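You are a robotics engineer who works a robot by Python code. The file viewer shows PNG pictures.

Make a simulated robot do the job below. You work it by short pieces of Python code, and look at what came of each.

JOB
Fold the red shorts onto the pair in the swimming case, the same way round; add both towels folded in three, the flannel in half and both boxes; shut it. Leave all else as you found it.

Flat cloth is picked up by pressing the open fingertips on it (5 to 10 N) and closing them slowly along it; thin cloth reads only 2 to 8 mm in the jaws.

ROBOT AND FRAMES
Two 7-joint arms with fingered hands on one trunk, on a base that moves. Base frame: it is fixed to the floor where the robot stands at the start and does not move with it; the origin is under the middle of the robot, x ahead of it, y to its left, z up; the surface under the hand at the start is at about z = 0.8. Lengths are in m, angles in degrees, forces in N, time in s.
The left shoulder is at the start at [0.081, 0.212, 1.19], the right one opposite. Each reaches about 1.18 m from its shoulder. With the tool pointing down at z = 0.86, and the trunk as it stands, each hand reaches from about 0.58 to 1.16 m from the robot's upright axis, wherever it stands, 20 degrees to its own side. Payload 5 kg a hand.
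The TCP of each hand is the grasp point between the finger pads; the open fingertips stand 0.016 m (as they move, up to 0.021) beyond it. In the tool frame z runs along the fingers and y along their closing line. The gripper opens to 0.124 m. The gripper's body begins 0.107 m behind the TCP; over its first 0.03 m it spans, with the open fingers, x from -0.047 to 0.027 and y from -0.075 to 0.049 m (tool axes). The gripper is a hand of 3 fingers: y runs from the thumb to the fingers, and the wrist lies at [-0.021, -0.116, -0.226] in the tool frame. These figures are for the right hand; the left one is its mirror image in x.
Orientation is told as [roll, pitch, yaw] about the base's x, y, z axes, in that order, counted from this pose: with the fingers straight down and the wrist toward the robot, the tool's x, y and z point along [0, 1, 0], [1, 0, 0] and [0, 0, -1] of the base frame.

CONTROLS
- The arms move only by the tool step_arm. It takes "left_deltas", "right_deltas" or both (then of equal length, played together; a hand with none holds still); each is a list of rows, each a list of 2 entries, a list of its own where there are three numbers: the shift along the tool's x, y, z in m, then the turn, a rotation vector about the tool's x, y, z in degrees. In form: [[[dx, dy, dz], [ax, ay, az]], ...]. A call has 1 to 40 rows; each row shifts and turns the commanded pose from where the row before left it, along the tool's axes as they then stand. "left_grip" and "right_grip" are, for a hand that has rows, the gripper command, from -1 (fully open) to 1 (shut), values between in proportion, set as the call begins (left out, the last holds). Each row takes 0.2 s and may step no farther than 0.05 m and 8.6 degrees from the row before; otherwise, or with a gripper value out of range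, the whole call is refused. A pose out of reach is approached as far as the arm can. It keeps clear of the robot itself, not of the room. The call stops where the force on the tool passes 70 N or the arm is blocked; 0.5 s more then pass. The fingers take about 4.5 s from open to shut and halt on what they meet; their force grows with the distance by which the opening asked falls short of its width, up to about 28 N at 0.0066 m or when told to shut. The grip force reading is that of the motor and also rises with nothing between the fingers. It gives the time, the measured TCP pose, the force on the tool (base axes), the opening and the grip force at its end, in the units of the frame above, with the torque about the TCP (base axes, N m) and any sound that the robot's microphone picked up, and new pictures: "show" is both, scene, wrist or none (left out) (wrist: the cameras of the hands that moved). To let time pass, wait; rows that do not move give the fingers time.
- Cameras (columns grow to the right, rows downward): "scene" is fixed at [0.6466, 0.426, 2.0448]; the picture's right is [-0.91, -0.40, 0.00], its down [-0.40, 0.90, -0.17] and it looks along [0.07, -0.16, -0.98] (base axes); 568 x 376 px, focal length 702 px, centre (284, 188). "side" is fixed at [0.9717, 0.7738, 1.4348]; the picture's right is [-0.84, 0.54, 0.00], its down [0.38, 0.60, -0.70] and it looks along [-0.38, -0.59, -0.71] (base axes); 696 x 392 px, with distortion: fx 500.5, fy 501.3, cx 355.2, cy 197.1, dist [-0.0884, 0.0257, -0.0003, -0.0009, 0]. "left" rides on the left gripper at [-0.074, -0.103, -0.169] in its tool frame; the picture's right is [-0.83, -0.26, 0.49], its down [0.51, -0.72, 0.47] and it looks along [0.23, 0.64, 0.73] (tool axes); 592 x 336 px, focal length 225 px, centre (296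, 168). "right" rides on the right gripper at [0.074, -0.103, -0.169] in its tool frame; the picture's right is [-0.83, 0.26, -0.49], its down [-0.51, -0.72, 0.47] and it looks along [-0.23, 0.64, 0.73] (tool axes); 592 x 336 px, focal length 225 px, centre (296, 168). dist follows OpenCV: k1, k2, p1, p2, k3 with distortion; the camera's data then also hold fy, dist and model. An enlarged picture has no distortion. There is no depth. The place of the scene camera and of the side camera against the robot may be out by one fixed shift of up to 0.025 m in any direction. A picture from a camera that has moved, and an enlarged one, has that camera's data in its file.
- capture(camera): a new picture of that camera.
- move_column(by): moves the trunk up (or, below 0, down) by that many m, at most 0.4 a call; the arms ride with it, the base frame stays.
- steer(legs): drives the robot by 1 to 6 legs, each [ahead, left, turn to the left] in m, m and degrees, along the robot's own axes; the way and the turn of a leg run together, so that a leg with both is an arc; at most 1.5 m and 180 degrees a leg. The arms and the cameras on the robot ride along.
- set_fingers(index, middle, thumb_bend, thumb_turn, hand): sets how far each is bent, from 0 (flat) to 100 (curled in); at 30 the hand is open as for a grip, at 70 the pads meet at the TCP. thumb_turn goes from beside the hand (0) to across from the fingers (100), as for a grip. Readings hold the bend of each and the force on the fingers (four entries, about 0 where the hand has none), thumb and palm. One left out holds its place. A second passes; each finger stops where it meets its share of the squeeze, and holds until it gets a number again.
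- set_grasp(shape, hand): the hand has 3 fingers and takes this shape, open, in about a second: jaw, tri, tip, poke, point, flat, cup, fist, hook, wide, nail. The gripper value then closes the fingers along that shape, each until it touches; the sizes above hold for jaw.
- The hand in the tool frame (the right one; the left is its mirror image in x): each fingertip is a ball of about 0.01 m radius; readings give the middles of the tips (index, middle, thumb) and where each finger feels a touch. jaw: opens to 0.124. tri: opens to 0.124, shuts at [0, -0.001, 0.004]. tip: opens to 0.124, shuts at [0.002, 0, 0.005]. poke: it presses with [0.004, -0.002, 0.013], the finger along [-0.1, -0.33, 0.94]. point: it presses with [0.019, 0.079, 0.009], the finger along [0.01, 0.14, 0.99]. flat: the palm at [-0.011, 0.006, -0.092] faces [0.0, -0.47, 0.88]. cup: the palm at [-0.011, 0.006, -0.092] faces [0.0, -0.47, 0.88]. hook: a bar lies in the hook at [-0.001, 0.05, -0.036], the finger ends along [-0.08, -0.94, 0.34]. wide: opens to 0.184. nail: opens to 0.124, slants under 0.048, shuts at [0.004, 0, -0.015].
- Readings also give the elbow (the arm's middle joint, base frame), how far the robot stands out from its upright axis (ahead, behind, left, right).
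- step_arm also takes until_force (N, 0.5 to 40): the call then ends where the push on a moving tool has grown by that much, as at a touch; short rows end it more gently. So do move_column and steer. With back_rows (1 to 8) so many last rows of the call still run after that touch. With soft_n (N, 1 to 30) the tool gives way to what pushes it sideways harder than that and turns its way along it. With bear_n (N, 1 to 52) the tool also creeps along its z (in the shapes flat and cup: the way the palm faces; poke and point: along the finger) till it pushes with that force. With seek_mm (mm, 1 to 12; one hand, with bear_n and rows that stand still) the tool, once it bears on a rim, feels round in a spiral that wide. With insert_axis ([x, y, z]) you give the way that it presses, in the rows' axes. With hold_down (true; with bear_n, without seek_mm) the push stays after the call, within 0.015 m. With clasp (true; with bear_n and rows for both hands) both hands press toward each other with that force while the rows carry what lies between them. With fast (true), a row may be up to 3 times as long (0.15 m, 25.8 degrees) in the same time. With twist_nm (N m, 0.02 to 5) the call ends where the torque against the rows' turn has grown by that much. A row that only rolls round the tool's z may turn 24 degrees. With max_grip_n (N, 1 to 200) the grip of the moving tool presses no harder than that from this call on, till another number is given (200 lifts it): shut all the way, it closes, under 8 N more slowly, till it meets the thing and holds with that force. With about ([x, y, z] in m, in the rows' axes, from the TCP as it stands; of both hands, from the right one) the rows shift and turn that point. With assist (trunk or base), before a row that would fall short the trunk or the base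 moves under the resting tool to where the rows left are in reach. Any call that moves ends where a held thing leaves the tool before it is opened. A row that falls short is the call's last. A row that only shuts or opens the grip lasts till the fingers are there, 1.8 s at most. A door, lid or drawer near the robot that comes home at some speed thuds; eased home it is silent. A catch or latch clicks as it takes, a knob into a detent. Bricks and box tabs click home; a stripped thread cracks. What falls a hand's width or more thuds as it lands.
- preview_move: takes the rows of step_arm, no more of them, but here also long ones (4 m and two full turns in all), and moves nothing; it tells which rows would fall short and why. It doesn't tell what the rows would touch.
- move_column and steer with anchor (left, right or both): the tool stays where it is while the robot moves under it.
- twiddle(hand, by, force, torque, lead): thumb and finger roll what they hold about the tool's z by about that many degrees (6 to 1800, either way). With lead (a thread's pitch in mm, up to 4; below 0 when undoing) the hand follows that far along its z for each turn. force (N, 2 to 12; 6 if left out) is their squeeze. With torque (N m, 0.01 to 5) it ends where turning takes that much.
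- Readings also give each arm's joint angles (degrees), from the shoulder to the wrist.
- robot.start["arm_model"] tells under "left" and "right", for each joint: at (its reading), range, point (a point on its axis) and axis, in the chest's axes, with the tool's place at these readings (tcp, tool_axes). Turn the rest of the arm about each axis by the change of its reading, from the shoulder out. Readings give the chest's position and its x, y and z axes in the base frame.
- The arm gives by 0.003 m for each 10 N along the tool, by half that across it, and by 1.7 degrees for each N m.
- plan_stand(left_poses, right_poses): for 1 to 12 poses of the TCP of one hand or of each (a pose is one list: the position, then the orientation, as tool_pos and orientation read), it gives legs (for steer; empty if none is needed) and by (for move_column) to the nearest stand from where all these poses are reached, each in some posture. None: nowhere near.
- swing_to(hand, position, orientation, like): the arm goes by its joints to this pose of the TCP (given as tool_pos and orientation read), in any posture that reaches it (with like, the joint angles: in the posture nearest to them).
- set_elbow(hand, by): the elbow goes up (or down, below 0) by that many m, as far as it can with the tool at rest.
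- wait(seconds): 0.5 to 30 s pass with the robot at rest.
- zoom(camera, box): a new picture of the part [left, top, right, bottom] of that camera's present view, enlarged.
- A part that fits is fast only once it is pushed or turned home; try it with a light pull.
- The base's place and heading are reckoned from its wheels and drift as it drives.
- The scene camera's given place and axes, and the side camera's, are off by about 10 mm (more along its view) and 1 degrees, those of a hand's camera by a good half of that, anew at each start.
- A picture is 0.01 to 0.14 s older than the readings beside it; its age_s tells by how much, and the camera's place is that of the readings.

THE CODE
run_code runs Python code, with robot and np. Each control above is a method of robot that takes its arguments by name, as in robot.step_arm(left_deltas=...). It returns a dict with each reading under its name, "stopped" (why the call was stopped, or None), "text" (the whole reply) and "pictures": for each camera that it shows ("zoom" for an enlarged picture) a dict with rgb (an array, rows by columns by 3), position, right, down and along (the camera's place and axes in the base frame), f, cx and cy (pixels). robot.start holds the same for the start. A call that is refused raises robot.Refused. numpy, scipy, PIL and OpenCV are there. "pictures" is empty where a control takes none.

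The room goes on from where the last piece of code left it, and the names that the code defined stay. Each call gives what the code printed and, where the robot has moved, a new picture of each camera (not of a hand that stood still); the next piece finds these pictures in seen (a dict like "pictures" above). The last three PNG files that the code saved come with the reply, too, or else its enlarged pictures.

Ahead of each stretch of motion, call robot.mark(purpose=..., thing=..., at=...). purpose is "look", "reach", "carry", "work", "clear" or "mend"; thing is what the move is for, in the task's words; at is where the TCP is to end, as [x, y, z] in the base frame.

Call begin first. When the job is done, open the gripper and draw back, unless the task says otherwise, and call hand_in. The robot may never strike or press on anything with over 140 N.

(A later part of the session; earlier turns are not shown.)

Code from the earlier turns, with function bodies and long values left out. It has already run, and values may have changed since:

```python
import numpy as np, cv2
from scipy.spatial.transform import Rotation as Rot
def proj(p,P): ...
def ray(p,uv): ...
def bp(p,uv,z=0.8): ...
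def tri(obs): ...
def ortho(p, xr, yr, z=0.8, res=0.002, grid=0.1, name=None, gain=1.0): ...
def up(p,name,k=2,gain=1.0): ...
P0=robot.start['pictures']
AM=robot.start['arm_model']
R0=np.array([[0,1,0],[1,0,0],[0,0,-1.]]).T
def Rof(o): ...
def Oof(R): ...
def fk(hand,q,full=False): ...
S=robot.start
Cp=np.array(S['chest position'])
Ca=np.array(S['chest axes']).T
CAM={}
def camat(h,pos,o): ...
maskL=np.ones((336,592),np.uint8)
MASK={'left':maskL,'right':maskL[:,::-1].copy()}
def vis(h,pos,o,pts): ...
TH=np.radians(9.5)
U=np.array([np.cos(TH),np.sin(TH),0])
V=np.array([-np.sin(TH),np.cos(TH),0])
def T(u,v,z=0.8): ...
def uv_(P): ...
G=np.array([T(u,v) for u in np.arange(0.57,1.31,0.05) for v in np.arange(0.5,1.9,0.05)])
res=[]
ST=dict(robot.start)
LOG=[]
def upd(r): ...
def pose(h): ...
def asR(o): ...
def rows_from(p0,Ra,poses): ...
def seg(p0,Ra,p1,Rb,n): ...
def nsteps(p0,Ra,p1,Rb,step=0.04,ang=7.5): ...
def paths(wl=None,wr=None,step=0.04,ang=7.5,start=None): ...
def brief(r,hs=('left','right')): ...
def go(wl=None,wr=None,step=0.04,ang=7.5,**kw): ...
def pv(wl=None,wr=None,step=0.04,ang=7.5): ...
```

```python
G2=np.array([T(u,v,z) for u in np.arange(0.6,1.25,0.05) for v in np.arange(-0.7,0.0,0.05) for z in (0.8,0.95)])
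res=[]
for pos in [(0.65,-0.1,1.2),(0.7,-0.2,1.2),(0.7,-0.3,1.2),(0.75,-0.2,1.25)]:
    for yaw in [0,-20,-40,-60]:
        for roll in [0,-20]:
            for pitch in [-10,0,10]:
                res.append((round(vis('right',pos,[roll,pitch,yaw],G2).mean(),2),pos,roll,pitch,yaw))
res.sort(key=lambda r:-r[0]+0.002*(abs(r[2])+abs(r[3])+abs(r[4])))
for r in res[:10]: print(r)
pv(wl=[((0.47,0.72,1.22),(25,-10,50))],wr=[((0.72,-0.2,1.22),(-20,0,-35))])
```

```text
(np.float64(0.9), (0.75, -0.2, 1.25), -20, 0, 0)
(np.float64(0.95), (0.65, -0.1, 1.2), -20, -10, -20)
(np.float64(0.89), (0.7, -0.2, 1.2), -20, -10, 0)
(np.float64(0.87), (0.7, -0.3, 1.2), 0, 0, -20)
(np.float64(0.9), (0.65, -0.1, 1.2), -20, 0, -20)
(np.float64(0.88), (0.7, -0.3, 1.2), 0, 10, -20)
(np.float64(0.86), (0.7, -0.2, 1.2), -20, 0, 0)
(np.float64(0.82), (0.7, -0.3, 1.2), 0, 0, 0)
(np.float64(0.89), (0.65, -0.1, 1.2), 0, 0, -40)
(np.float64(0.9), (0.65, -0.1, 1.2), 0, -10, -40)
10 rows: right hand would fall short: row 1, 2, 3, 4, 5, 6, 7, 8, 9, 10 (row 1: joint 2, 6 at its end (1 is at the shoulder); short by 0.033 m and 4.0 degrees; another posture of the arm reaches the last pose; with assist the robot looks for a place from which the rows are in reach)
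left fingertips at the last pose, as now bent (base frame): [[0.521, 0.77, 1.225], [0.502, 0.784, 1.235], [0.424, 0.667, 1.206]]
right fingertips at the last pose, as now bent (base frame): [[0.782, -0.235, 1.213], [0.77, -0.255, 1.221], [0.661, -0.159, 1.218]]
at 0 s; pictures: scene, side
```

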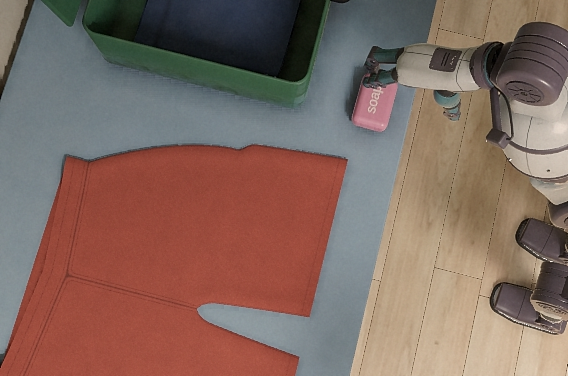

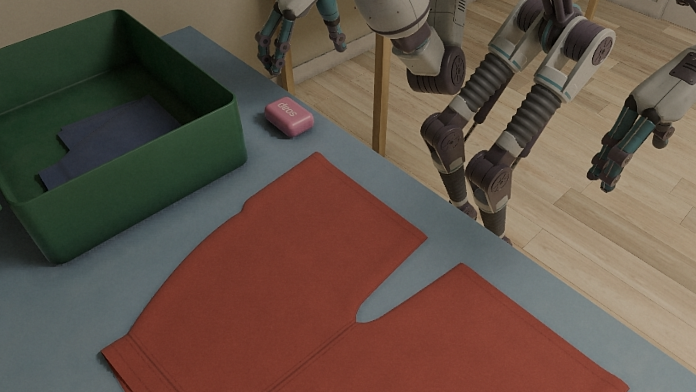

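```python
from scipy.optimize import least_squares
def _rv(a,t):
    K=np.array([[0,-a[2],a[1]],[a[2],0,-a[0]],[-a[1],a[0],0]]); return np.eye(3)+np.sin(t)*K+(1-np.cos(t))*K@K
_M={h:dict(ax=[np.array(a)/np.linalg.norm(a) for a in AM[h]['axis']],pt=[np.array(p) for p in AM[h]['point']],at=np.radians(AM[h]['at']),tcp=np.array(AM[h]['tcp']),A=Rot.from_matrix(np.array(AM[h]['tool_axes']).T).as_matrix(),lo=np.radians(np.array(AM[h]['range'])[:,0]),hi=np.radians(np.array(AM[h]['range'])[:,1])) for h in AM}
def fkr(h,q):
    m=_M[h]; R=np.eye(3); t=np.zeros(3); pts=np.zeros((7,3));axs=np.zeros((7,3))
    for i in range(7):
        a=m['ax'][i]; p=m['pt'][i]; pts[i]=R@p+t; axs[i]=R@a
        Ri=_rv(a,q[i]-m['at'][i]); t=t+R@(p-Ri@p); R=R@Ri
    return R@m['tcp']+t,R@m['A'],pts,axs
def chest_now(): return np.array(ST['chest position'],float),np.array(ST['chest axes'],float).T
def chest_at(base,cz=None,cx=None,bow=None):
    c=Rot.from_euler('z',base[2],degrees=True).as_matrix()
    cz=1.2006 if cz is None else cz; cx=0.065 if cx is None else cx; bow=30.64 if bow is None else bow
    return np.array([base[0],base[1],0])+c@np.array([cx,0,cz]), c@Rot.from_euler('y',bow,degrees=True).as_matrix()
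def ik(h,pos,o,q0,ch=None,it=60,center=0.15):
    Cp,Ca=ch or chest_now(); P=Ca.T@(np.asarray(pos)-Cp); A=Ca.T@asR(o); m=_M[h]; q=np.radians(np.array(q0,float))
    mid=(m['lo']+m['hi'])/2; hr=(m['hi']-m['lo'])/2
    for k in range(it):
        p,R,pts,axs=fkr(h,q); E=A@R.T
        w=Rot.from_matrix(E).as_rotvec(); e=np.r_[P-p,w*0.3]
        J=np.vstack([np.cross(axs,p-pts).T,axs.T*0.3])
        Jp=J.T@np.linalg.inv(J@J.T+4e-4*np.eye(6))
        x=(q-mid)/hr; g=-center*x**5*(k<it-10)
        dq=Jp@e+(np.eye(7)-np.linalg.pinv(J)@J)@g
        n=np.abs(dq).max(); dq*=min(1,0.3/max(n,1e-9)); q=np.clip(q+dq,m['lo'],m['hi'])
    p,R,pts,axs=fkr(h,q); err=np.linalg.norm(P-p)+0.3*Rot.from_matrix(A@R.T).magnitude()
    marg=np.degrees(np.minimum(q-m['lo'],m['hi']-q).min())
    return dict(q=np.degrees(q),err=err,marg=marg,elbow=Cp+Ca@pts[3],wrist=Cp+Ca@pts[5])
def iks(h,pos,o,ch=None,n=12,show=True):
    rng=np.random.default_rng(0); m=_M[h]; out=[]
    for k in range(n):
        s=ik(h,pos,o,np.degrees(m['lo']+(m['hi']-m['lo'])*rng.uniform(0.15,0.85,7)),ch)
        if s['err']<0.003 and not any(np.abs(s['q']-t['q']).max()<15 for t in out): out.append(s)
    out.sort(key=lambda s:-s['marg'])
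    if show:
        for s in out: print('  ',np.round(s['q']),'marg',round(s['marg']),'elb',np.round(s['elbow'],2),'wr',np.round(s['wrist'],2))
    return out
import time
t=time.time()
print('right look'); iks('right',(0.72,-0.25,1.2),(0,0,-20))
print('right work'); iks('right',(0.75,-0.2,0.82),(0,0,0))
print('right near'); iks('right',(0.55,-0.1,0.82),(0,0,0))
print('right yaw90'); iks('right',(0.55,-0.1,0.82),(0,0,70))
print('left look'); iks('left',(0.47,0.72,1.22),(25,-10,50))
print(time.time()-t)
```

```text
right look
   [-13. 128.  62. 112.  83. -80.  77.] marg 19 elb [ 0.32 -0.57  1.41] wr [ 0.6  -0.23  1.43]
   [ 139.   55.  -82.  112. -108.   98. -107.] marg 17 elb [ 0.37 -0.58  1.29] wr [ 0.6  -0.23  1.43]
   [  -1.  134.   45.  112.  -91.   69. -102.] marg 13 elb [ 0.29 -0.54  1.48] wr [ 0.6  -0.23  1.43]
right work
   [ 91.  53. -72. 112.  40. -72.  62.] marg 32 elb [ 0.36 -0.57  1.05] wr [ 0.63 -0.22  1.05]
   [  90.   53.  -70.  112. -140.   72. -119.] marg 24 elb [ 0.36 -0.57  1.04] wr [ 0.63 -0.22  1.05]
   [ 54.  17. -12. 112.  13. -96.  17.] marg 19 elb [ 0.3  -0.34  0.78] wr [ 0.63 -0.22  1.05]
   [-41. 134.  48. 112.  46. -49.  89.] marg 13 elb [ 0.42 -0.54  1.28] wr [ 0.63 -0.22  1.05]
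   [ -40.  135.   45.  112. -134.   47.  -89.] marg 12 elb [ 0.43 -0.53  1.29] wr [ 0.63 -0.22  1.05]
right near
   [ 78.  48. -68. 139.  26. -95.  76.] marg 5 elb [ 0.34 -0.55  0.97] wr [ 0.43 -0.12  1.05]
   [  34.   -4.  -13.  139.  -11. -106.    6.] marg 5 elb [ 0.14 -0.17  0.72] wr [ 0.43 -0.12  1.05]
   [  85.   50.  -76.  139. -152.   92.  -99.] marg 5 elb [ 0.36 -0.56  1.  ] wr [ 0.43 -0.12  1.05]
   [ 102.   51.  -94.  139. -149.   87.  -89.] marg 5 elb [ 0.39 -0.56  1.08] wr [ 0.43 -0.12  1.05]
   [-46. 138.  51. 139.  35. -73. 113.] marg 5 elb [ 0.45 -0.51  1.26] wr [ 0.43 -0.12  1.05]
right yaw90
   [ 66.  52. -46. 128.  70. -69. -11.] marg 16 elb [ 0.28 -0.57  0.95] wr [ 0.53 -0.22  1.05]
   [ 97.  60. -83. 128.  74. -49.  -3.] marg 16 elb [ 0.33 -0.61  1.09] wr [ 0.53 -0.22  1.05]
   [  49.   33.  -21.  128. -118.   91.  159.] marg 13 elb [ 0.24 -0.46  0.81] wr [ 0.53 -0.22  1.05]
   [  44.   12.   -7.  128.   50. -110.  -34.] marg 5 elb [ 0.22 -0.31  0.74] wr [ 0.53 -0.22  1.05]
   [-26. 142.  26. 128.  54.  -6.  38.] marg 5 elb [ 0.42 -0.49  1.37] wr [ 0.53 -0.22  1.05]
   [-24. 147.  22. 128.  -4.  -4.  98.] marg 0 elb [ 0.43 -0.46  1.4 ] wr [ 0.53 -0.22  1.05]
left look
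   [ 58. 124. -22. 118.  68. -84.  61.] marg 23 elb [-0.01  0.62  1.43] wr [0.43 0.56 1.41]
   [  55.  128.  -23.  118. -109.   80. -117.] marg 19 elb [-0.01  0.6   1.46] wr [0.43 0.56 1.41]
   [117.  -5.  57. 118. -71. -78. -66.] marg 18 elb [0.56 0.2  1.18] wr [0.43 0.56 1.41]
1.0112481117248535
at 0 s; pictures: none, as the robot has not moved
```

```python
def jpath(h,q1,n=8):
    Cp,Ca=chest_now(); q0=np.array(ST[h+'_joint angles'])
    for k in range(n+1):
        p,R,pts,_=fkr(h,np.radians(q0+(q1-q0)*k/n)); print('   ',np.round(Cp+Ca@p,3),np.round(Oof(Ca@R)),'elb',np.round(Cp+Ca@pts[3],2))
for pos,o in [((0.68,-0.28,1.15),(0,-10,-20)),((0.7,-0.3,1.15),(-10,-10,-10))]:
    s=ik('right',pos,o,[91,53,-72,112,40,-72,62]); print(s, vis('right',pos,o,G2).mean()); jpath('right',s['q'])
```

```text
{'q': array([128.02912746,  63.05619532, -75.51500457, 126.80732185,
        58.33575356, -97.21048142,  76.70471344]), 'err': np.float64(2.643949338429322e-16), 'marg': np.float64(17.19267814621112), 'elbow': array([ 0.32572261, -0.62239481,  1.23115689]), 'wrist': array([ 0.52870861, -0.24756531,  1.35194701])} 0.8214285714285714
    [0.602 0.006 0.942] [-1. -0. -0.] elb [ 0.25 -0.01  0.79]
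    [0.645 0.027 1.011] [ -3. -13.   5.] elb [ 0.33 -0.09  0.8 ]
    [0.668 0.043 1.06 ] [ -7. -21.  12.] elb [ 0.4  -0.18  0.84]
    [0.682 0.042 1.088] [-11. -25.  17.] elb [ 0.45 -0.26  0.89]
    [0.695 0.016 1.102] [-14. -25.  18.] elb [ 0.48 -0.35  0.97]
    [ 0.707 -0.035  1.11 ] [-15. -22.  15.] elb [ 0.48 -0.43  1.05]
    [ 0.712 -0.108  1.12 ] [-13. -19.   7.] elb [ 0.46 -0.5   1.13]
    [ 0.704 -0.194  1.134] [ -8. -15.  -5.] elb [ 0.4  -0.57  1.19]
    [ 0.68 -0.28  1.15] [  0. -10. -20.] elb [ 0.33 -0.62  1.23]
{'q': array([127.20438521,  62.3062652 , -75.37865942, 123.45962697,
        56.23904396, -95.92021516,  61.57527275]), 'err': np.float64(3.9284755742786884e-16), 'marg': np.float64(19.07978483935494), 'elbow': array([ 0.33157416, -0.6191259 ,  1.22832346]), 'wrist': array([ 0.55218898, -0.25543633,  1.35221489])} 0.8104395604395604
    [0.602 0.006 0.942] [-1. -0. -0.] elb [ 0.25 -0.01  0.79]
    [0.646 0.026 1.008] [ -4. -13.   7.] elb [ 0.33 -0.09  0.8 ]
    [0.672 0.04  1.055] [-10. -20.  14.] elb [ 0.4  -0.18  0.83]
    [0.69  0.037 1.082] [-16. -23.  21.] elb [ 0.45 -0.26  0.89]
    [0.707 0.01  1.096] [-21. -23.  23.] elb [ 0.48 -0.35  0.97]
    [ 0.722 -0.044  1.105] [-23. -20.  21.] elb [ 0.48 -0.43  1.05]
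    [ 0.73  -0.12   1.117] [-22. -17.  14.] elb [ 0.46 -0.5   1.12]
    [ 0.724 -0.21   1.133] [-18. -14.   4.] elb [ 0.4  -0.57  1.19]
    [ 0.7  -0.3   1.15] [-10. -10. -10.] elb [ 0.33 -0.62  1.23]
at 0 s; pictures: none, as the robot has not moved
```

```python
robot.mark(purpose='look',thing='the pair in the swimming case',at=[0.70,-0.28,1.15])
s=ik('right',(0.70,-0.28,1.15),(0,-10,-20),[91,53,-72,112,40,-72,62])
r=upd(robot.swing_to(hand='right',position=[0.70,-0.28,1.15],orientation=[0,-10,-20],like=[float(x) for x in s['q']])); brief(r)
robot.mark(purpose='look',thing='towels, flannel and boxes',at=[0.47,0.72,1.22])
r=go(wl=[((0.47,0.72,1.22),(25,-10,50))])
L1=robot.capture(camera='left')['pictures']['left']; R1=robot.capture(camera='right')['pictures']['right']
up(L1,'a.png',2,1.3); up(R1,'b.png',2,1.2)
ortho(L1,(0.0,1.4),(-0.2,2.6),name='o3.png',res=0.0025,gain=1.3);
```

```text
t 5.5 stopped: None
  left [0.3571, 0.5314, 0.9662] uv [0.44  0.465] [0.3, 0.0, -0.5] F [0.0, 0.1, -0.3] w 0.1237 g 0.0 elb [-0.1487, 0.5779, 0.9839] q [-19.4, 45.7, 72.5, 141.0, 76.7, -82.1, 7.4]
  right [0.6999, -0.2802, 1.1502] uv [ 0.644 -0.392] [-0.2, -9.9, -20.0] F [0.2, 0.4, -0.1] w 0.1237 g 0.1 elb [0.3399, -0.615, 1.2179] q [123.9, 61.2, -71.5, 124.0, 56.4, -97.9, 74.3]
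  base [-0.0011, 0.0016, 0.1] chest [0.0639, 0.0001, 1.2017]
t 8.5 stopped: None
  left [0.4697, 0.7196, 1.2206] uv [0.582 0.632] [25.0, -9.9, 50.2] F [-0.5, -0.1, -0.1] w 0.1237 g 0.0 elb [0.0711, 0.691, 1.1919] q [-31.3, 84.6, 93.2, 117.9, 44.1, -115.4, 40.6]
  base [-0.0011, 0.0016, 0.1] chest [0.0633, -0.0, 1.2043]
   ["left joints allow a turn about the tool's z of: [100.0, 0.0]"]
at 8 s; pictures: scene, right, left, side, a.png, b.png, o3.png
```

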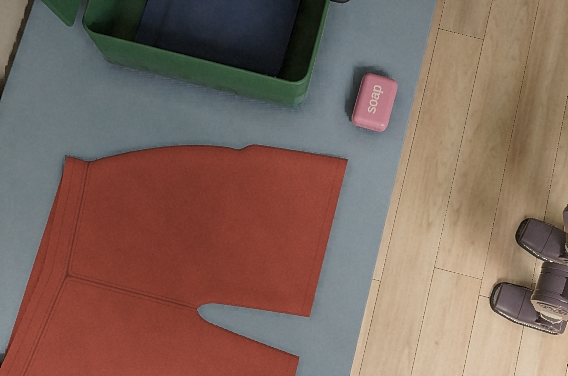

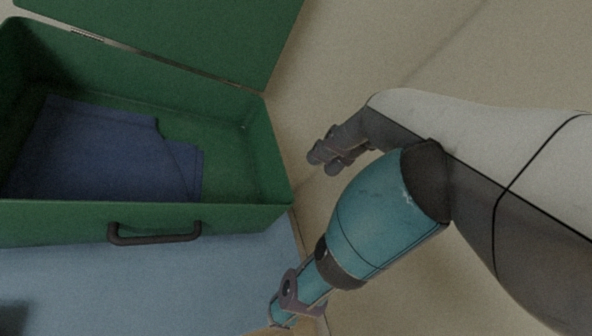

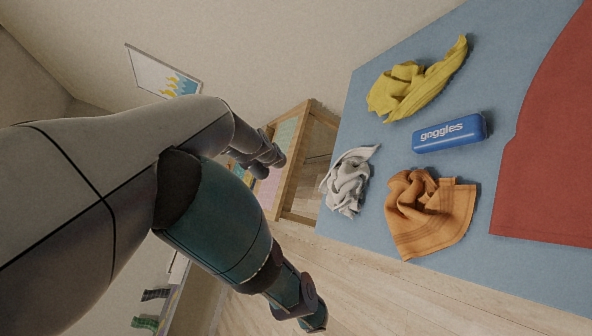

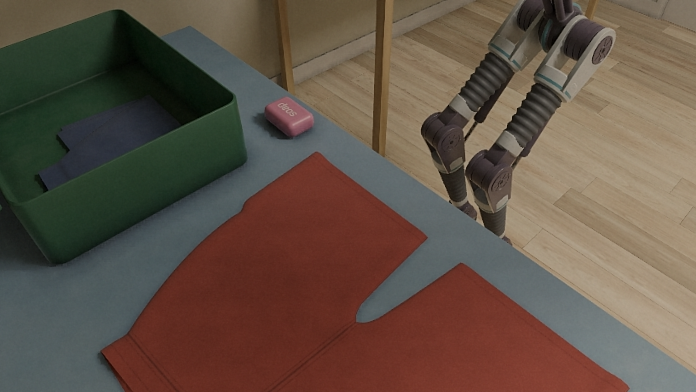

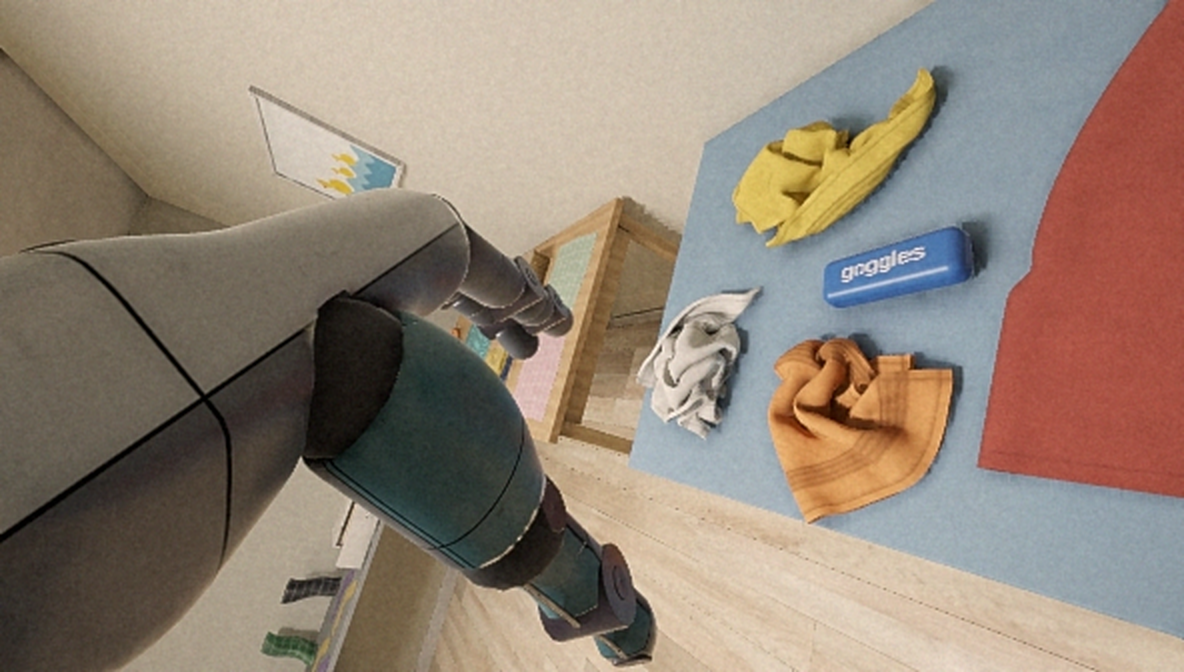

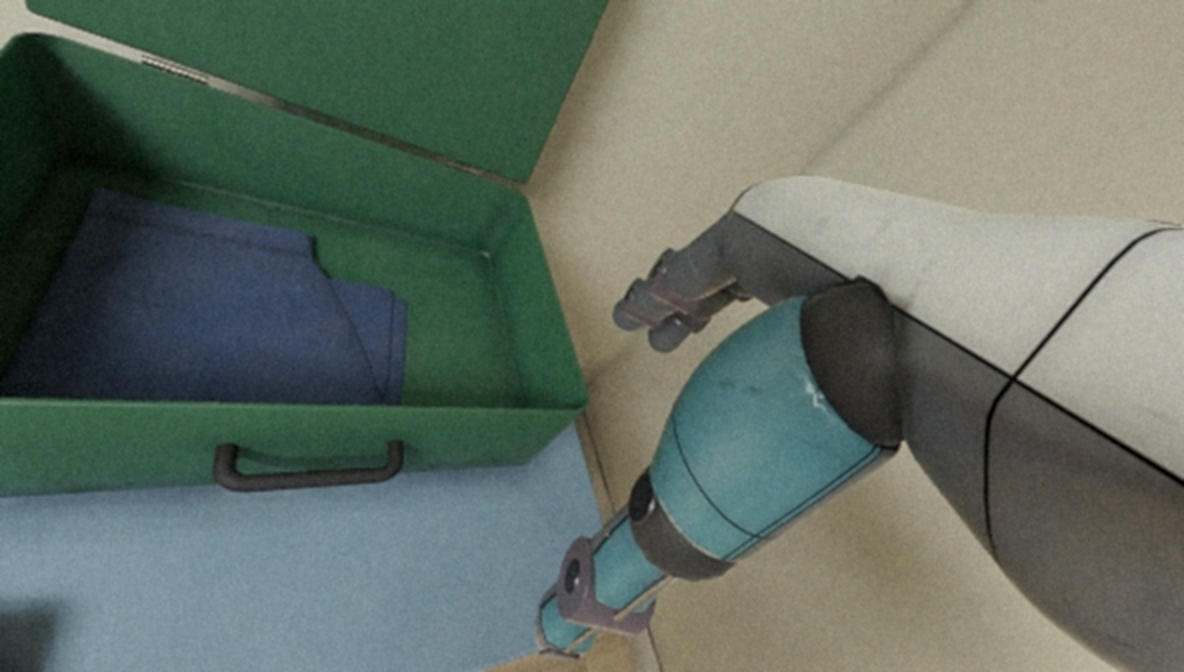

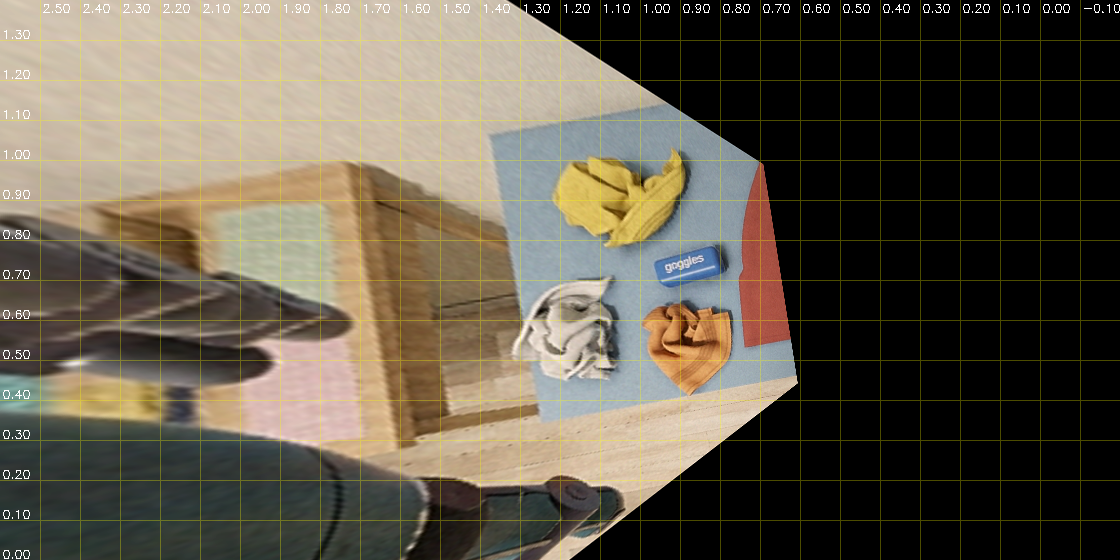

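```python
Z={}
for n,b in [('yellow',[350,25,490,130]),('white',[295,135,415,225]),('orange',[365,155,505,265])]:
    Z[n]=robot.zoom(camera='left',box=b)['pictures']['zoom']; up(Z[n],n+'.png',2,1.25)
```

```text
at 8 s; pictures: yellow.png, white.png, orange.png
```

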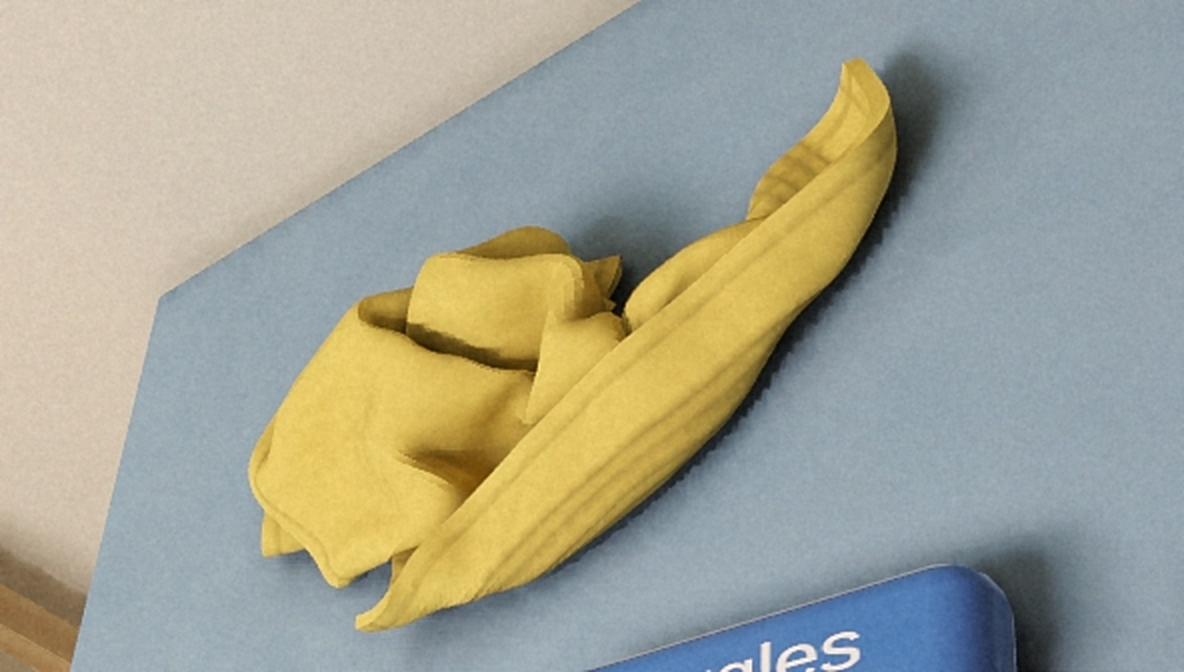

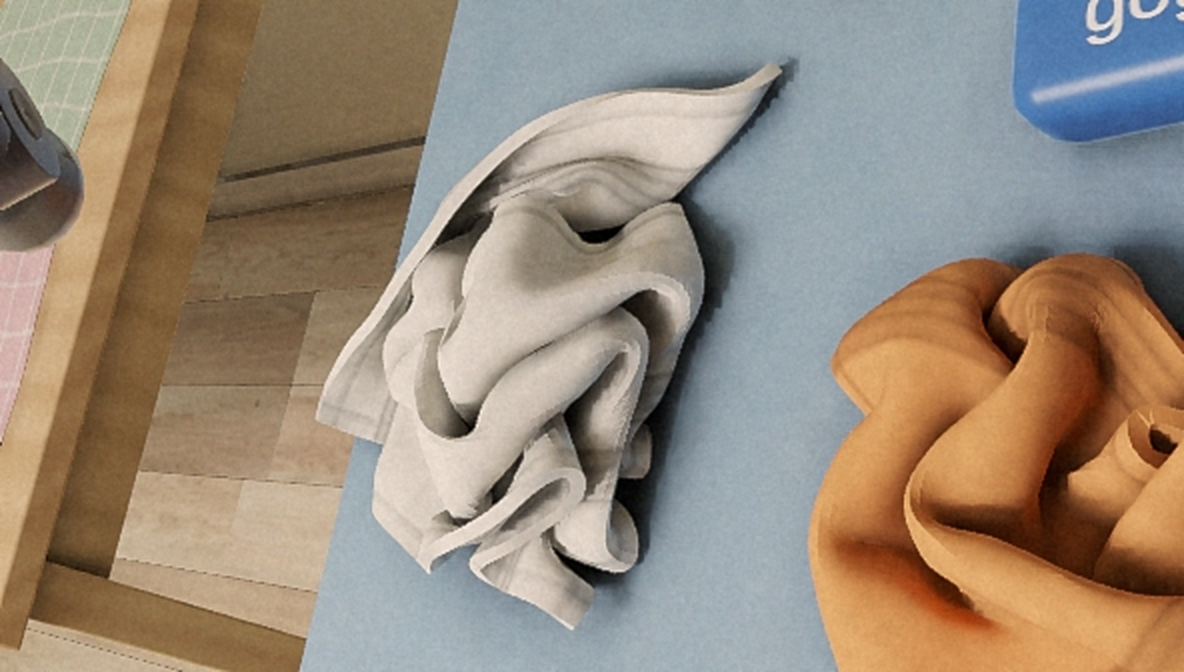

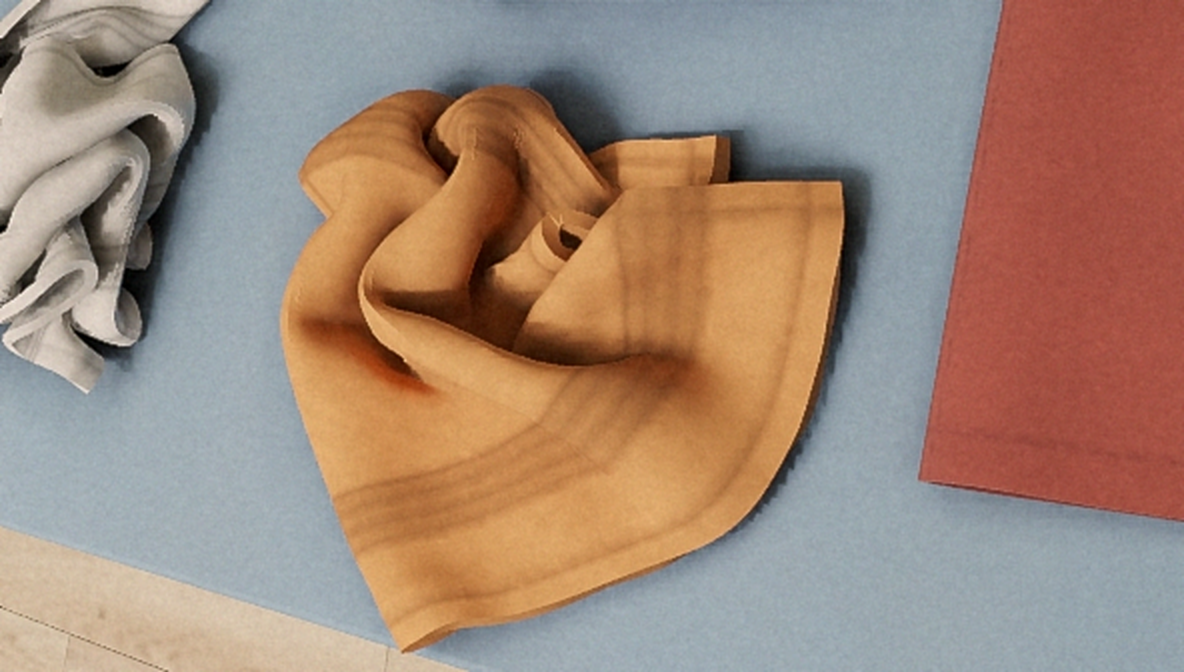

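```python
sc,sd,l0,r0=P0['scene'],P0['side'],P0['left'],P0['right']
print('hemR',tri([(r0,(202,181.5)),(l0,(478,2.5))]))
print('hemRin',tri([(l0,(357,104.5)),(sc,(309.5,316.5))]),tri([(l0,(357,104.5)),(sd,(427.5,237.5))]))
print('hemR sc/r0',tri([(r0,(202,181.5)),(sc,(347,159.5))]),tri([(r0,(202,181.5)),(sd,(318,152))]))
print('hemL',tri([(L1,(489.5,233.5)),(sd,(629,387))]))
print('orange corner',tri([(L1,(404,261)),(l0,(173.5,296))]))
print('table corner L',tri([(L1,(315,233)),(l0,(87,336))]))
for n,a,b in [('case FR top',(292,204),None)]:
    print(n,tri([(R1,(292,204)),(sd,(119,9))]))
print('case BR..',bp(R1,(263,93),0.95),bp(R1,(10,17),0.95))
print('table FR corner',bp(sd,(190,26.5)),uv_(bp(sd,(190,26.5))),uv_(bp(r0,(487,322))))
print('table right edge',uv_(bp(R1,(288,212))),uv_(bp(R1,(300,260))))
print('wall base',[uv_(bp(sd,p,0)) for p in [(295,83),(370,52),(420,28)]],[uv_(bp(R1,p,0)) for p in [(326,320),(329,335)]], uv_(bp(r0,(402,320),0)))
print('table front',[uv_(bp(sc,p)) for p in [(436,0),(351,375)]],[uv_(bp(L1,p)) for p in [(315,233),(591,318)]],[uv_(bp(r0,p)) for p in [(0,219),(487,322)]])
print('table left back',uv_(bp(L1,(353,71))),uv_(bp(L1,(466,0))))
def orthoT(p,ur,vr,z=0.8,res=0.001,grid=0.05,name=None,gain=1.0,lab=2):
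    q=dict(p); M=np.array([U,V,[0,0,1]])
    for k in ['position','right','down','along']: q[k]=M@np.array(p[k])
    return ortho(q,ur,vr,z,res,grid,name,gain)
orthoT(R1,(0.6,1.3),(-0.8,0.1),z=0.815,name='a.png',gain=1.8);
orthoT(L1,(0.5,1.35),(0.4,1.3),z=0.815,name='b.png',gain=1.2);
orthoT(sc,(0.5,1.35),(-0.3,0.65),z=0.815,name='c.png',gain=1.2);
```

```text
hemR (array([0.65929195, 0.10785564, 0.79813745]), [0.0016, 0.0016])
hemRin (array([0.60067581, 0.40593837, 0.8066404 ]), [0.0106, 0.0106]) (array([0.59342181, 0.3976436 , 0.81119742]), [0.0013, 0.0013])
hemR sc/r0 (array([0.65775051, 0.11768455, 0.78377649]), [0.0117, 0.0117]) (array([0.64315266, 0.11137596, 0.81205425]), [0.0087, 0.0087])
hemL (array([0.53015151, 0.73989648, 0.80932382]), [0.0055, 0.0055])
orange corner (array([0.41477103, 0.86340055, 0.82771997]), [0.0043, 0.0043])
table corner L (array([0.39375548, 1.07869934, 0.88662813]), [0.0315, 0.0315])
case FR top (array([ 0.84756563, -0.40769415,  0.95343225]), [0.0031, 0.0031])
case BR.. [ 1.24489749 -0.35486472  0.95      ] [1.10907847 0.13248873 0.95      ]
table FR corner [ 0.66675447 -0.54381569  0.8       ] [ 0.56785485 -0.64640382] [ 0.58114667 -0.66485664]
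table right edge [ 0.83454733 -0.647929  ] [ 0.69446024 -0.64612559]
wall base [array([-0.17863341, -1.26596017]), array([-0.68637053, -1.23624725]), array([-1.11407995, -1.24535386])] [array([ 0.52784103, -1.34022235]), array([ 0.45301721, -1.3310547 ])] [ 0.66126727 -1.38401725]
table front [array([ 0.57322006, -0.31910281]), array([0.56951186, 0.38960792])] [array([0.547587  , 1.16722259]), array([0.55830825, 0.52585063])] [array([0.55916917, 0.14429998]), array([ 0.58114667, -0.66485664])]
table left back [1.27745323 1.18018667] [1.28654085 0.73518389]
at 8 s; pictures: a.png, b.png, c.png
```

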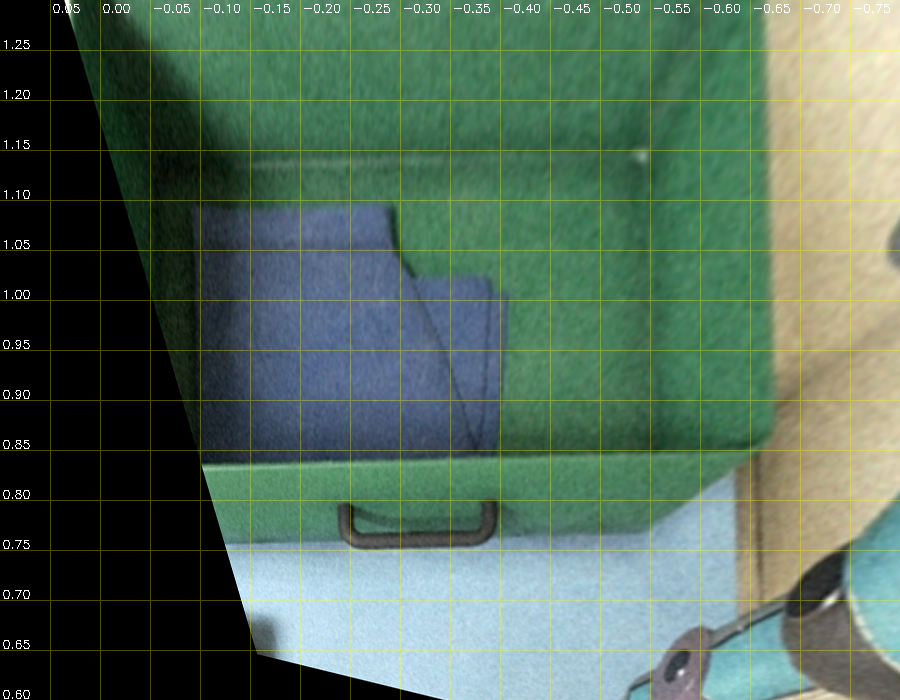

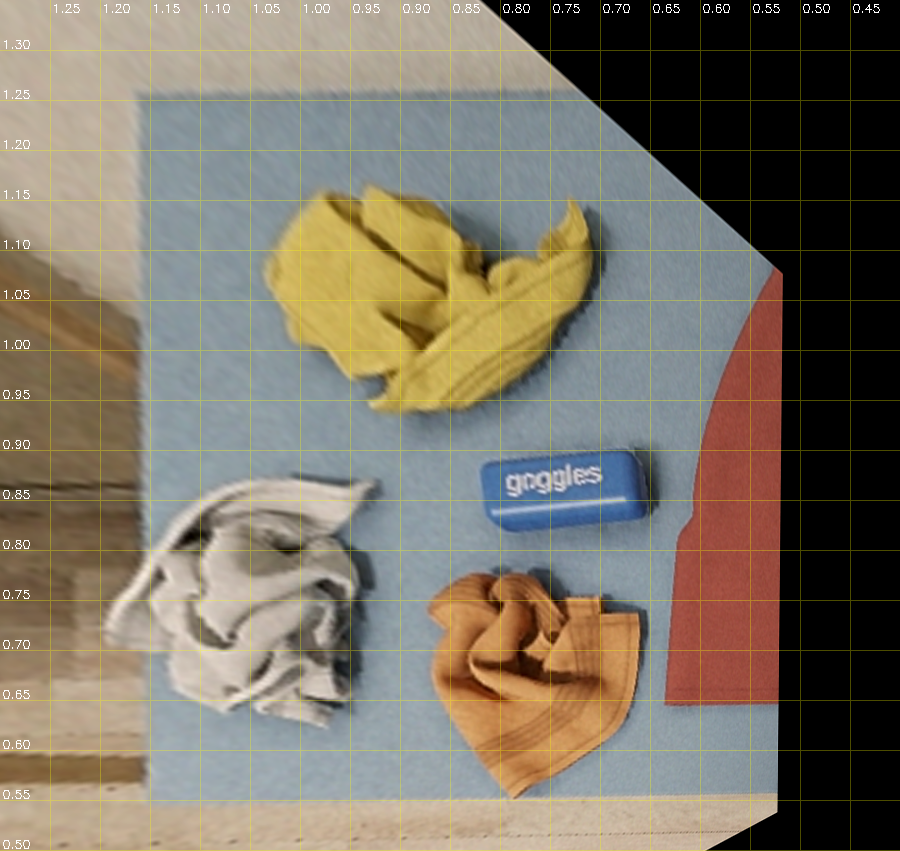

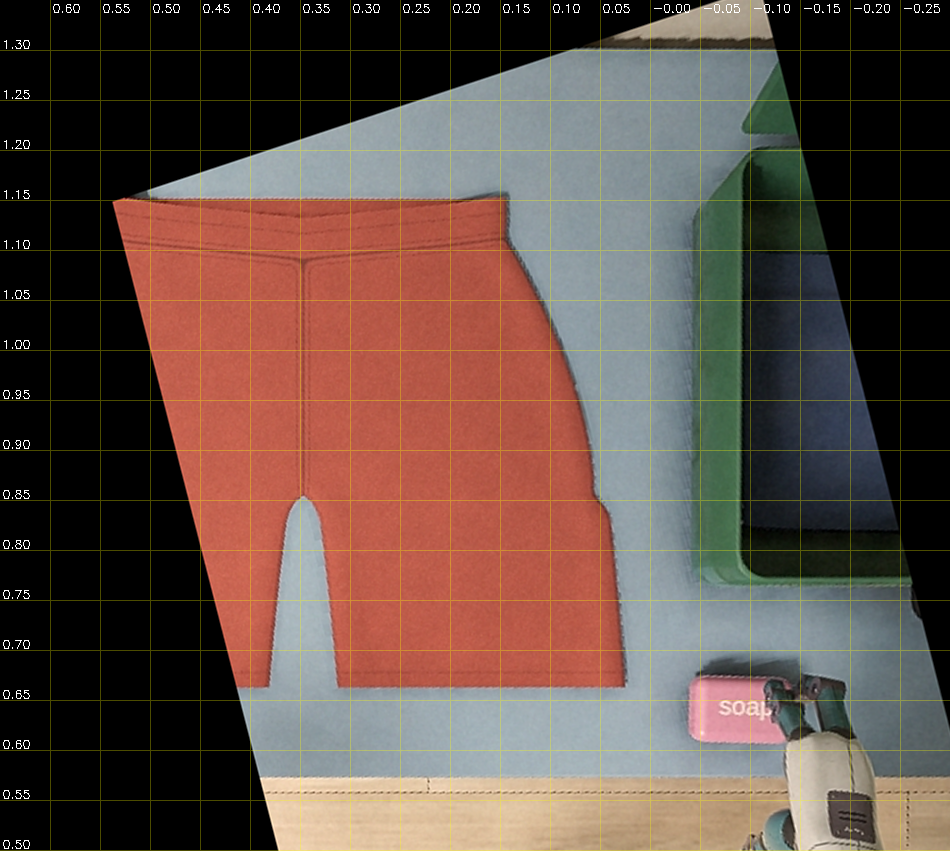

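```python
def O(yaw=0,roll=0,pitch=0):
    "orientation in table axes -> matrix"
    return Rot.from_euler('z',9.5,degrees=True).as_matrix()@Rof([roll,pitch,yaw])
def baseT(u,v,hd): p=T(u,v); return (p[0],p[1],hd+9.5)
def segd(a,b,c,d):
    t=np.linspace(0,1,9)[:,None]; A=a+(b-a)*t; B=c+(d-c)*t
    return np.linalg.norm(A[:,None]-B[None],axis=-1).min()
def caps(h,q,ch):
    Cp,Ca=ch; p,R,pts,_=fkr(h,np.radians(q)); w=lambda x:Cp+Ca@x
    cam=p+R@CAM[h]['position']; palm=p+R@np.array([0,-0.02,-0.11])
    return [(w(pts[1]),w(pts[3]),0.06),(w(pts[3]),w(pts[5]),0.05),(w(pts[5]),w(palm),0.05),(w(palm),w(p),0.035),(w(cam),w(cam),0.025)]
def clear(ql,qr,ch):
    return min(segd(a,b,c,d)-r-s for a,b,r in caps('left',ql,ch) for c,d,s in caps('right',qr,ch))
QR=np.array([91,53,-72,112,40,-72,62.]); QL=QR*np.array([1,1,-1,1,-1,1,-1])
s=ik('left',(0.75,0.2,0.82),(0,0,0),QL); print(s)
s=ik('left',(0.75,0.2,0.82),(0,0,0),QR); print(s)
iks('left',(0.75,0.2,0.82),(0,0,0));
```

```text
{'q': array([ 52.48583643,   6.96017808,  -4.04762513, 112.23150323,
         5.70139895, -96.74784104,   6.40190414]), 'err': np.float64(2.7898271514003455e-16), 'marg': np.float64(18.25215896309624), 'elbow': array([0.29249499, 0.26715709, 0.76731862]), 'wrist': array([0.63425291, 0.2213148 , 1.04545133])}
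{'q': array([ 90.83813803,  52.62628744, -71.71128061, 112.23298514,
        39.70462294, -71.66554354,  61.4972936 ]), 'err': np.float64(2.061687464656617e-16), 'marg': np.float64(31.76701485639858), 'elbow': array([0.36238471, 0.57114734, 1.04731831]), 'wrist': array([0.63423266, 0.22136739, 1.04543606])}
   [ 92.  53. -73. 112.  40. -71.  62.] marg 32 elb [0.36 0.57 1.05] wr [0.63 0.22 1.05]
   [  90.   52.  -70.  112. -141.   72. -119.] marg 23 elb [0.36 0.57 1.04] wr [0.63 0.22 1.05]
   [ 54.  16. -11. 112.  13. -95.  17.] marg 20 elb [0.3  0.34 0.79] wr [0.63 0.22 1.05]
   [-42. 134.  48. 112.  46. -48.  90.] marg 13 elb [0.42 0.54 1.28] wr [0.63 0.22 1.05]
   [ -40.  135.   45.  112. -134.   47.  -89.] marg 12 elb [0.43 0.53 1.29] wr [0.63 0.22 1.05]
at 8 s; pictures: none, as the robot has not moved
```

```python
QL=QR.copy()
def evalpath(base,PL,PR,chk=dict(),q0=None):
    ch=chest_at(baseT(*base),**chk); ql,qr=(QL,QR) if q0 is None else q0; worst=dict(err=0,marg=999,clr=9,elb=9); Q=[]
    for i in range(len(PL)):
        a=ik('left',*PL[i],ql,ch,it=40 if i==0 else 22); b=ik('right',*PR[i],qr,ch,it=40 if i==0 else 22); ql,qr=a['q'],b['q']; Q.append((ql,qr))
        worst['err']=max(worst['err'],a['err'],b['err']); worst['marg']=min(worst['marg'],a['marg'],b['marg'])
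        worst['clr']=min(worst['clr'],clear(ql,qr,ch)); worst['elb']=min(worst['elb'],a['elbow'][2],b['elbow'][2])
        if worst['err']>0.01: break
    return {k:round(float(v),3) for k,v in worst.items()},Q
def arc(u,v0,v1,n=5,h=None):
    c=(v0+v1)/2; r=(v0-v1)/2; h=abs(r)*0.7 if h is None else h
    return [T(u,c+r*np.cos(t),0.82+h*np.sin(t)) for t in np.linspace(0,np.pi,n)]
far=arc(1.11,0.52,0.14); near=arc(0.68,0.63,0.03)
t=time.time(); res=[]
for chk in [dict(),dict(cz=1.32,cx=0.04,bow=20)]:
  for bu in [0.2,0.3]:
    for bv,hd in [(0.4,-20),(0.5,-25),(0.6,-35),(0.7,-45)]:
        for yl,yr in [(0,0),(-45,0),(-90,0),(-45,-45),(-90,-45)]:
            w,_=evalpath((bu,bv,hd),[(p,O(yl)) for p in far],[(p,O(yr)) for p in near],chk)
            if w['err']<0.005: res.append((w,'Lfar',len(chk),bu,bv,hd,yl,yr))
    for bv,hd in [(0.26,20),(0.16,25),(0.06,35),(-0.04,45)]:
        for yl,yr in [(0,0),(0,45),(0,90),(45,45),(45,90)]:
            w,_=evalpath((bu,bv,hd),[(p,O(yl)) for p in near],[(p,O(yr)) for p in far],chk)
            if w['err']<0.005: res.append((w,'Rfar',len(chk),bu,bv,hd,yl,yr))
res.sort(key=lambda r:-min(r[0]['clr']*200,r[0]['marg']))
for r in res[:25]: print(r)
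print(time.time()-t)
```

```text
({'err': 0.0, 'marg': 18.655, 'clr': 0.194, 'elb': 0.998}, 'Lfar', 3, 0.2, 0.7, -45, -45, 0)
({'err': 0.0, 'marg': 18.653, 'clr': 0.193, 'elb': 1.03}, 'Rfar', 3, 0.2, -0.04, 45, 0, 45)
({'err': 0.0, 'marg': 14.221, 'clr': 0.129, 'elb': 0.983}, 'Lfar', 0, 0.2, 0.7, -45, 0, 0)
({'err': 0.0, 'marg': 14.221, 'clr': 0.142, 'elb': 0.983}, 'Lfar', 0, 0.2, 0.7, -45, -45, 0)
({'err': 0.0, 'marg': 14.221, 'clr': 0.134, 'elb': 0.983}, 'Lfar', 0, 0.2, 0.7, -45, -90, 0)
({'err': 0.0, 'marg': 14.217, 'clr': 0.13, 'elb': 1.045}, 'Rfar', 0, 0.2, -0.04, 45, 0, 0)
({'err': 0.0, 'marg': 14.217, 'clr': 0.143, 'elb': 1.045}, 'Rfar', 0, 0.2, -0.04, 45, 0, 45)
({'err': 0.0, 'marg': 14.217, 'clr': 0.133, 'elb': 1.045}, 'Rfar', 0, 0.2, -0.04, 45, 0, 90)
({'err': 0.0, 'marg': 13.152, 'clr': 0.136, 'elb': 0.988}, 'Lfar', 3, 0.2, 0.6, -35, 0, 0)
({'err': 0.0, 'marg': 13.152, 'clr': 0.153, 'elb': 0.988}, 'Lfar', 3, 0.2, 0.6, -35, -45, 0)
({'err': 0.0, 'marg': 13.151, 'clr': 0.136, 'elb': 1.034}, 'Rfar', 3, 0.2, 0.06, 35, 0, 0)
({'err': 0.0, 'marg': 13.151, 'clr': 0.151, 'elb': 1.034}, 'Rfar', 3, 0.2, 0.06, 35, 0, 45)
({'err': 0.0, 'marg': 10.317, 'clr': 0.088, 'elb': 0.996}, 'Lfar', 0, 0.2, 0.6, -35, 0, 0)
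({'err': 0.0, 'marg': 10.317, 'clr': 0.1, 'elb': 0.996}, 'Lfar', 0, 0.2, 0.6, -35, -45, 0)
({'err': 0.0, 'marg': 10.317, 'clr': 0.09, 'elb': 0.996}, 'Lfar', 0, 0.2, 0.6, -35, -90, 0)
({'err': 0.0, 'marg': 10.314, 'clr': 0.09, 'elb': 1.054}, 'Rfar', 0, 0.2, 0.06, 35, 0, 0)
({'err': 0.0, 'marg': 10.314, 'clr': 0.1, 'elb': 1.051}, 'Rfar', 0, 0.2, 0.06, 35, 0, 45)
({'err': 0.0, 'marg': 10.314, 'clr': 0.089, 'elb': 1.054}, 'Rfar', 0, 0.2, 0.06, 35, 0, 90)
({'err': 0.0, 'marg': 9.488, 'clr': 0.094, 'elb': 1.034}, 'Rfar', 0, 0.2, -0.04, 45, 45, 45)
({'err': 0.0, 'marg': 9.488, 'clr': 0.079, 'elb': 1.034}, 'Rfar', 0, 0.2, -0.04, 45, 45, 90)
({'err': 0.0, 'marg': 8.559, 'clr': 0.154, 'elb': 1.105}, 'Rfar', 3, 0.2, -0.04, 45, 45, 45)
({'err': 0.0, 'marg': 7.108, 'clr': 0.062, 'elb': 1.069}, 'Rfar', 3, 0.2, 0.26, 20, 0, 0)
({'err': 0.0, 'marg': 7.108, 'clr': 0.071, 'elb': 1.069}, 'Rfar', 3, 0.2, 0.26, 20, 0, 45)
({'err': 0.0, 'marg': 6.982, 'clr': 0.062, 'elb': 0.988}, 'Lfar', 3, 0.2, 0.4, -20, 0, 0)
({'err': 0.0, 'marg': 6.982, 'clr': 0.077, 'elb': 0.988}, 'Lfar', 3, 0.2, 0.4, -20, -45, 0)
9.138909101486206
at 8 s; pictures: none, as the robot has not moved
```

```python
t=time.time(); res=[]
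for chk in [dict(),dict(cz=1.32,cx=0.04,bow=20)]:
  for bu in [0.2,0.27,0.33]:
    for bv in [0.1,0.2,0.3,0.4,0.5]:
      for hd in [-30,-15,0]:
        for yl,yr in [(-90,90),(-75,75)]:
            w,_=evalpath((bu,bv,hd),[(p,O(yl)) for p in far],[(p,O(yr)) for p in near],chk)
            if w['err']<0.005: res.append((w,'Lfar',len(chk),bu,bv,hd,yl,yr))
            w,_=evalpath((bu,bv,-hd),[(p,O(yl)) for p in near],[(p,O(yr)) for p in far],chk)
            if w['err']<0.005: res.append((w,'Rfar',len(chk),bu,bv,-hd,yl,yr))
res.sort(key=lambda r:-min(r[0]['clr']*200,r[0]['marg']))
for r in res[:30]: print(r)
print(time.time()-t)
```

```text
({'err': 0.0, 'marg': 27.116, 'clr': 0.175, 'elb': 1.013}, 'Rfar', 0, 0.2, 0.1, 30, -90, 90)
({'err': 0.0, 'marg': 25.032, 'clr': 0.204, 'elb': 1.051}, 'Lfar', 3, 0.2, 0.5, -30, -75, 75)
({'err': 0.0, 'marg': 23.752, 'clr': 0.224, 'elb': 1.041}, 'Rfar', 3, 0.2, 0.1, 30, -75, 75)
({'err': 0.0, 'marg': 23.193, 'clr': 0.187, 'elb': 1.068}, 'Lfar', 3, 0.2, 0.5, -30, -90, 90)
({'err': 0.0, 'marg': 22.52, 'clr': 0.159, 'elb': 0.987}, 'Lfar', 0, 0.2, 0.5, -30, -75, 75)
({'err': 0.0, 'marg': 22.483, 'clr': 0.189, 'elb': 1.007}, 'Rfar', 0, 0.2, 0.1, 30, -75, 75)
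({'err': 0.0, 'marg': 22.046, 'clr': 0.148, 'elb': 1.0}, 'Lfar', 0, 0.2, 0.5, -30, -90, 90)
({'err': 0.0, 'marg': 21.547, 'clr': 0.224, 'elb': 1.037}, 'Rfar', 3, 0.27, 0.1, 30, -90, 90)
({'err': 0.0, 'marg': 21.607, 'clr': 0.107, 'elb': 1.05}, 'Rfar', 3, 0.2, 0.3, 15, -90, 90)
({'err': 0.0, 'marg': 20.726, 'clr': 0.182, 'elb': 1.04}, 'Rfar', 3, 0.2, 0.2, 30, -75, 75)
({'err': 0.0, 'marg': 19.808, 'clr': 0.2, 'elb': 1.049}, 'Lfar', 3, 0.27, 0.5, -30, -90, 90)
({'err': 0.0, 'marg': 19.167, 'clr': 0.179, 'elb': 1.032}, 'Rfar', 3, 0.27, 0.2, 30, -90, 90)
({'err': 0.0, 'marg': 19.062, 'clr': 0.163, 'elb': 1.048}, 'Rfar', 3, 0.2, 0.2, 30, -90, 90)
({'err': 0.0, 'marg': 18.439, 'clr': 0.136, 'elb': 1.015}, 'Rfar', 0, 0.2, 0.2, 30, -75, 75)
({'err': 0.0, 'marg': 18.308, 'clr': 0.155, 'elb': 1.003}, 'Lfar', 0, 0.2, 0.5, -15, -90, 90)
({'err': 0.0, 'marg': 18.003, 'clr': 0.11, 'elb': 0.999}, 'Lfar', 0, 0.2, 0.4, -15, -90, 90)
({'err': 0.0, 'marg': 17.815, 'clr': 0.127, 'elb': 1.007}, 'Rfar', 0, 0.2, 0.2, 15, -90, 90)
({'err': 0.0, 'marg': 17.411, 'clr': 0.124, 'elb': 1.017}, 'Rfar', 0, 0.2, 0.2, 30, -90, 90)
({'err': 0.0, 'marg': 17.252, 'clr': 0.129, 'elb': 1.042}, 'Rfar', 3, 0.2, 0.3, 15, -75, 75)
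({'err': 0.0, 'marg': 18.721, 'clr': 0.086, 'elb': 1.016}, 'Rfar', 0, 0.2, 0.3, 15, -90, 90)
({'err': 0.0, 'marg': 17.187, 'clr': 0.233, 'elb': 1.023}, 'Rfar', 3, 0.27, 0.1, 30, -75, 75)
({'err': 0.0, 'marg': 16.827, 'clr': 0.173, 'elb': 1.006}, 'Rfar', 0, 0.27, 0.1, 30, -90, 90)
({'err': 0.0, 'marg': 16.795, 'clr': 0.138, 'elb': 0.984}, 'Lfar', 0, 0.27, 0.5, -30, -90, 90)
({'err': 0.0, 'marg': 16.613, 'clr': 0.153, 'elb': 1.049}, 'Lfar', 3, 0.2, 0.4, -15, -75, 75)
({'err': 0.0, 'marg': 16.279, 'clr': 0.116, 'elb': 1.012}, 'Rfar', 0, 0.27, 0.2, 30, -90, 90)
({'err': 0.0, 'marg': 15.518, 'clr': 0.108, 'elb': 1.042}, 'Lfar', 3, 0.2, 0.3, -15, -75, 75)
({'err': 0.0, 'marg': 15.451, 'clr': 0.207, 'elb': 1.028}, 'Lfar', 3, 0.27, 0.5, -30, -75, 75)
({'err': 0.0, 'marg': 15.365, 'clr': 0.157, 'elb': 1.029}, 'Lfar', 3, 0.27, 0.4, -30, -90, 90)
({'err': 0.0, 'marg': 14.767, 'clr': 0.186, 'elb': 1.02}, 'Rfar', 3, 0.27, 0.2, 30, -75, 75)
({'err': 0.0, 'marg': 14.682, 'clr': 0.153, 'elb': 1.008}, 'Lfar', 3, 0.27, 0.4, -30, -75, 75)
20.063732624053955
at 8 s; pictures: none, as the robot has not moved
```

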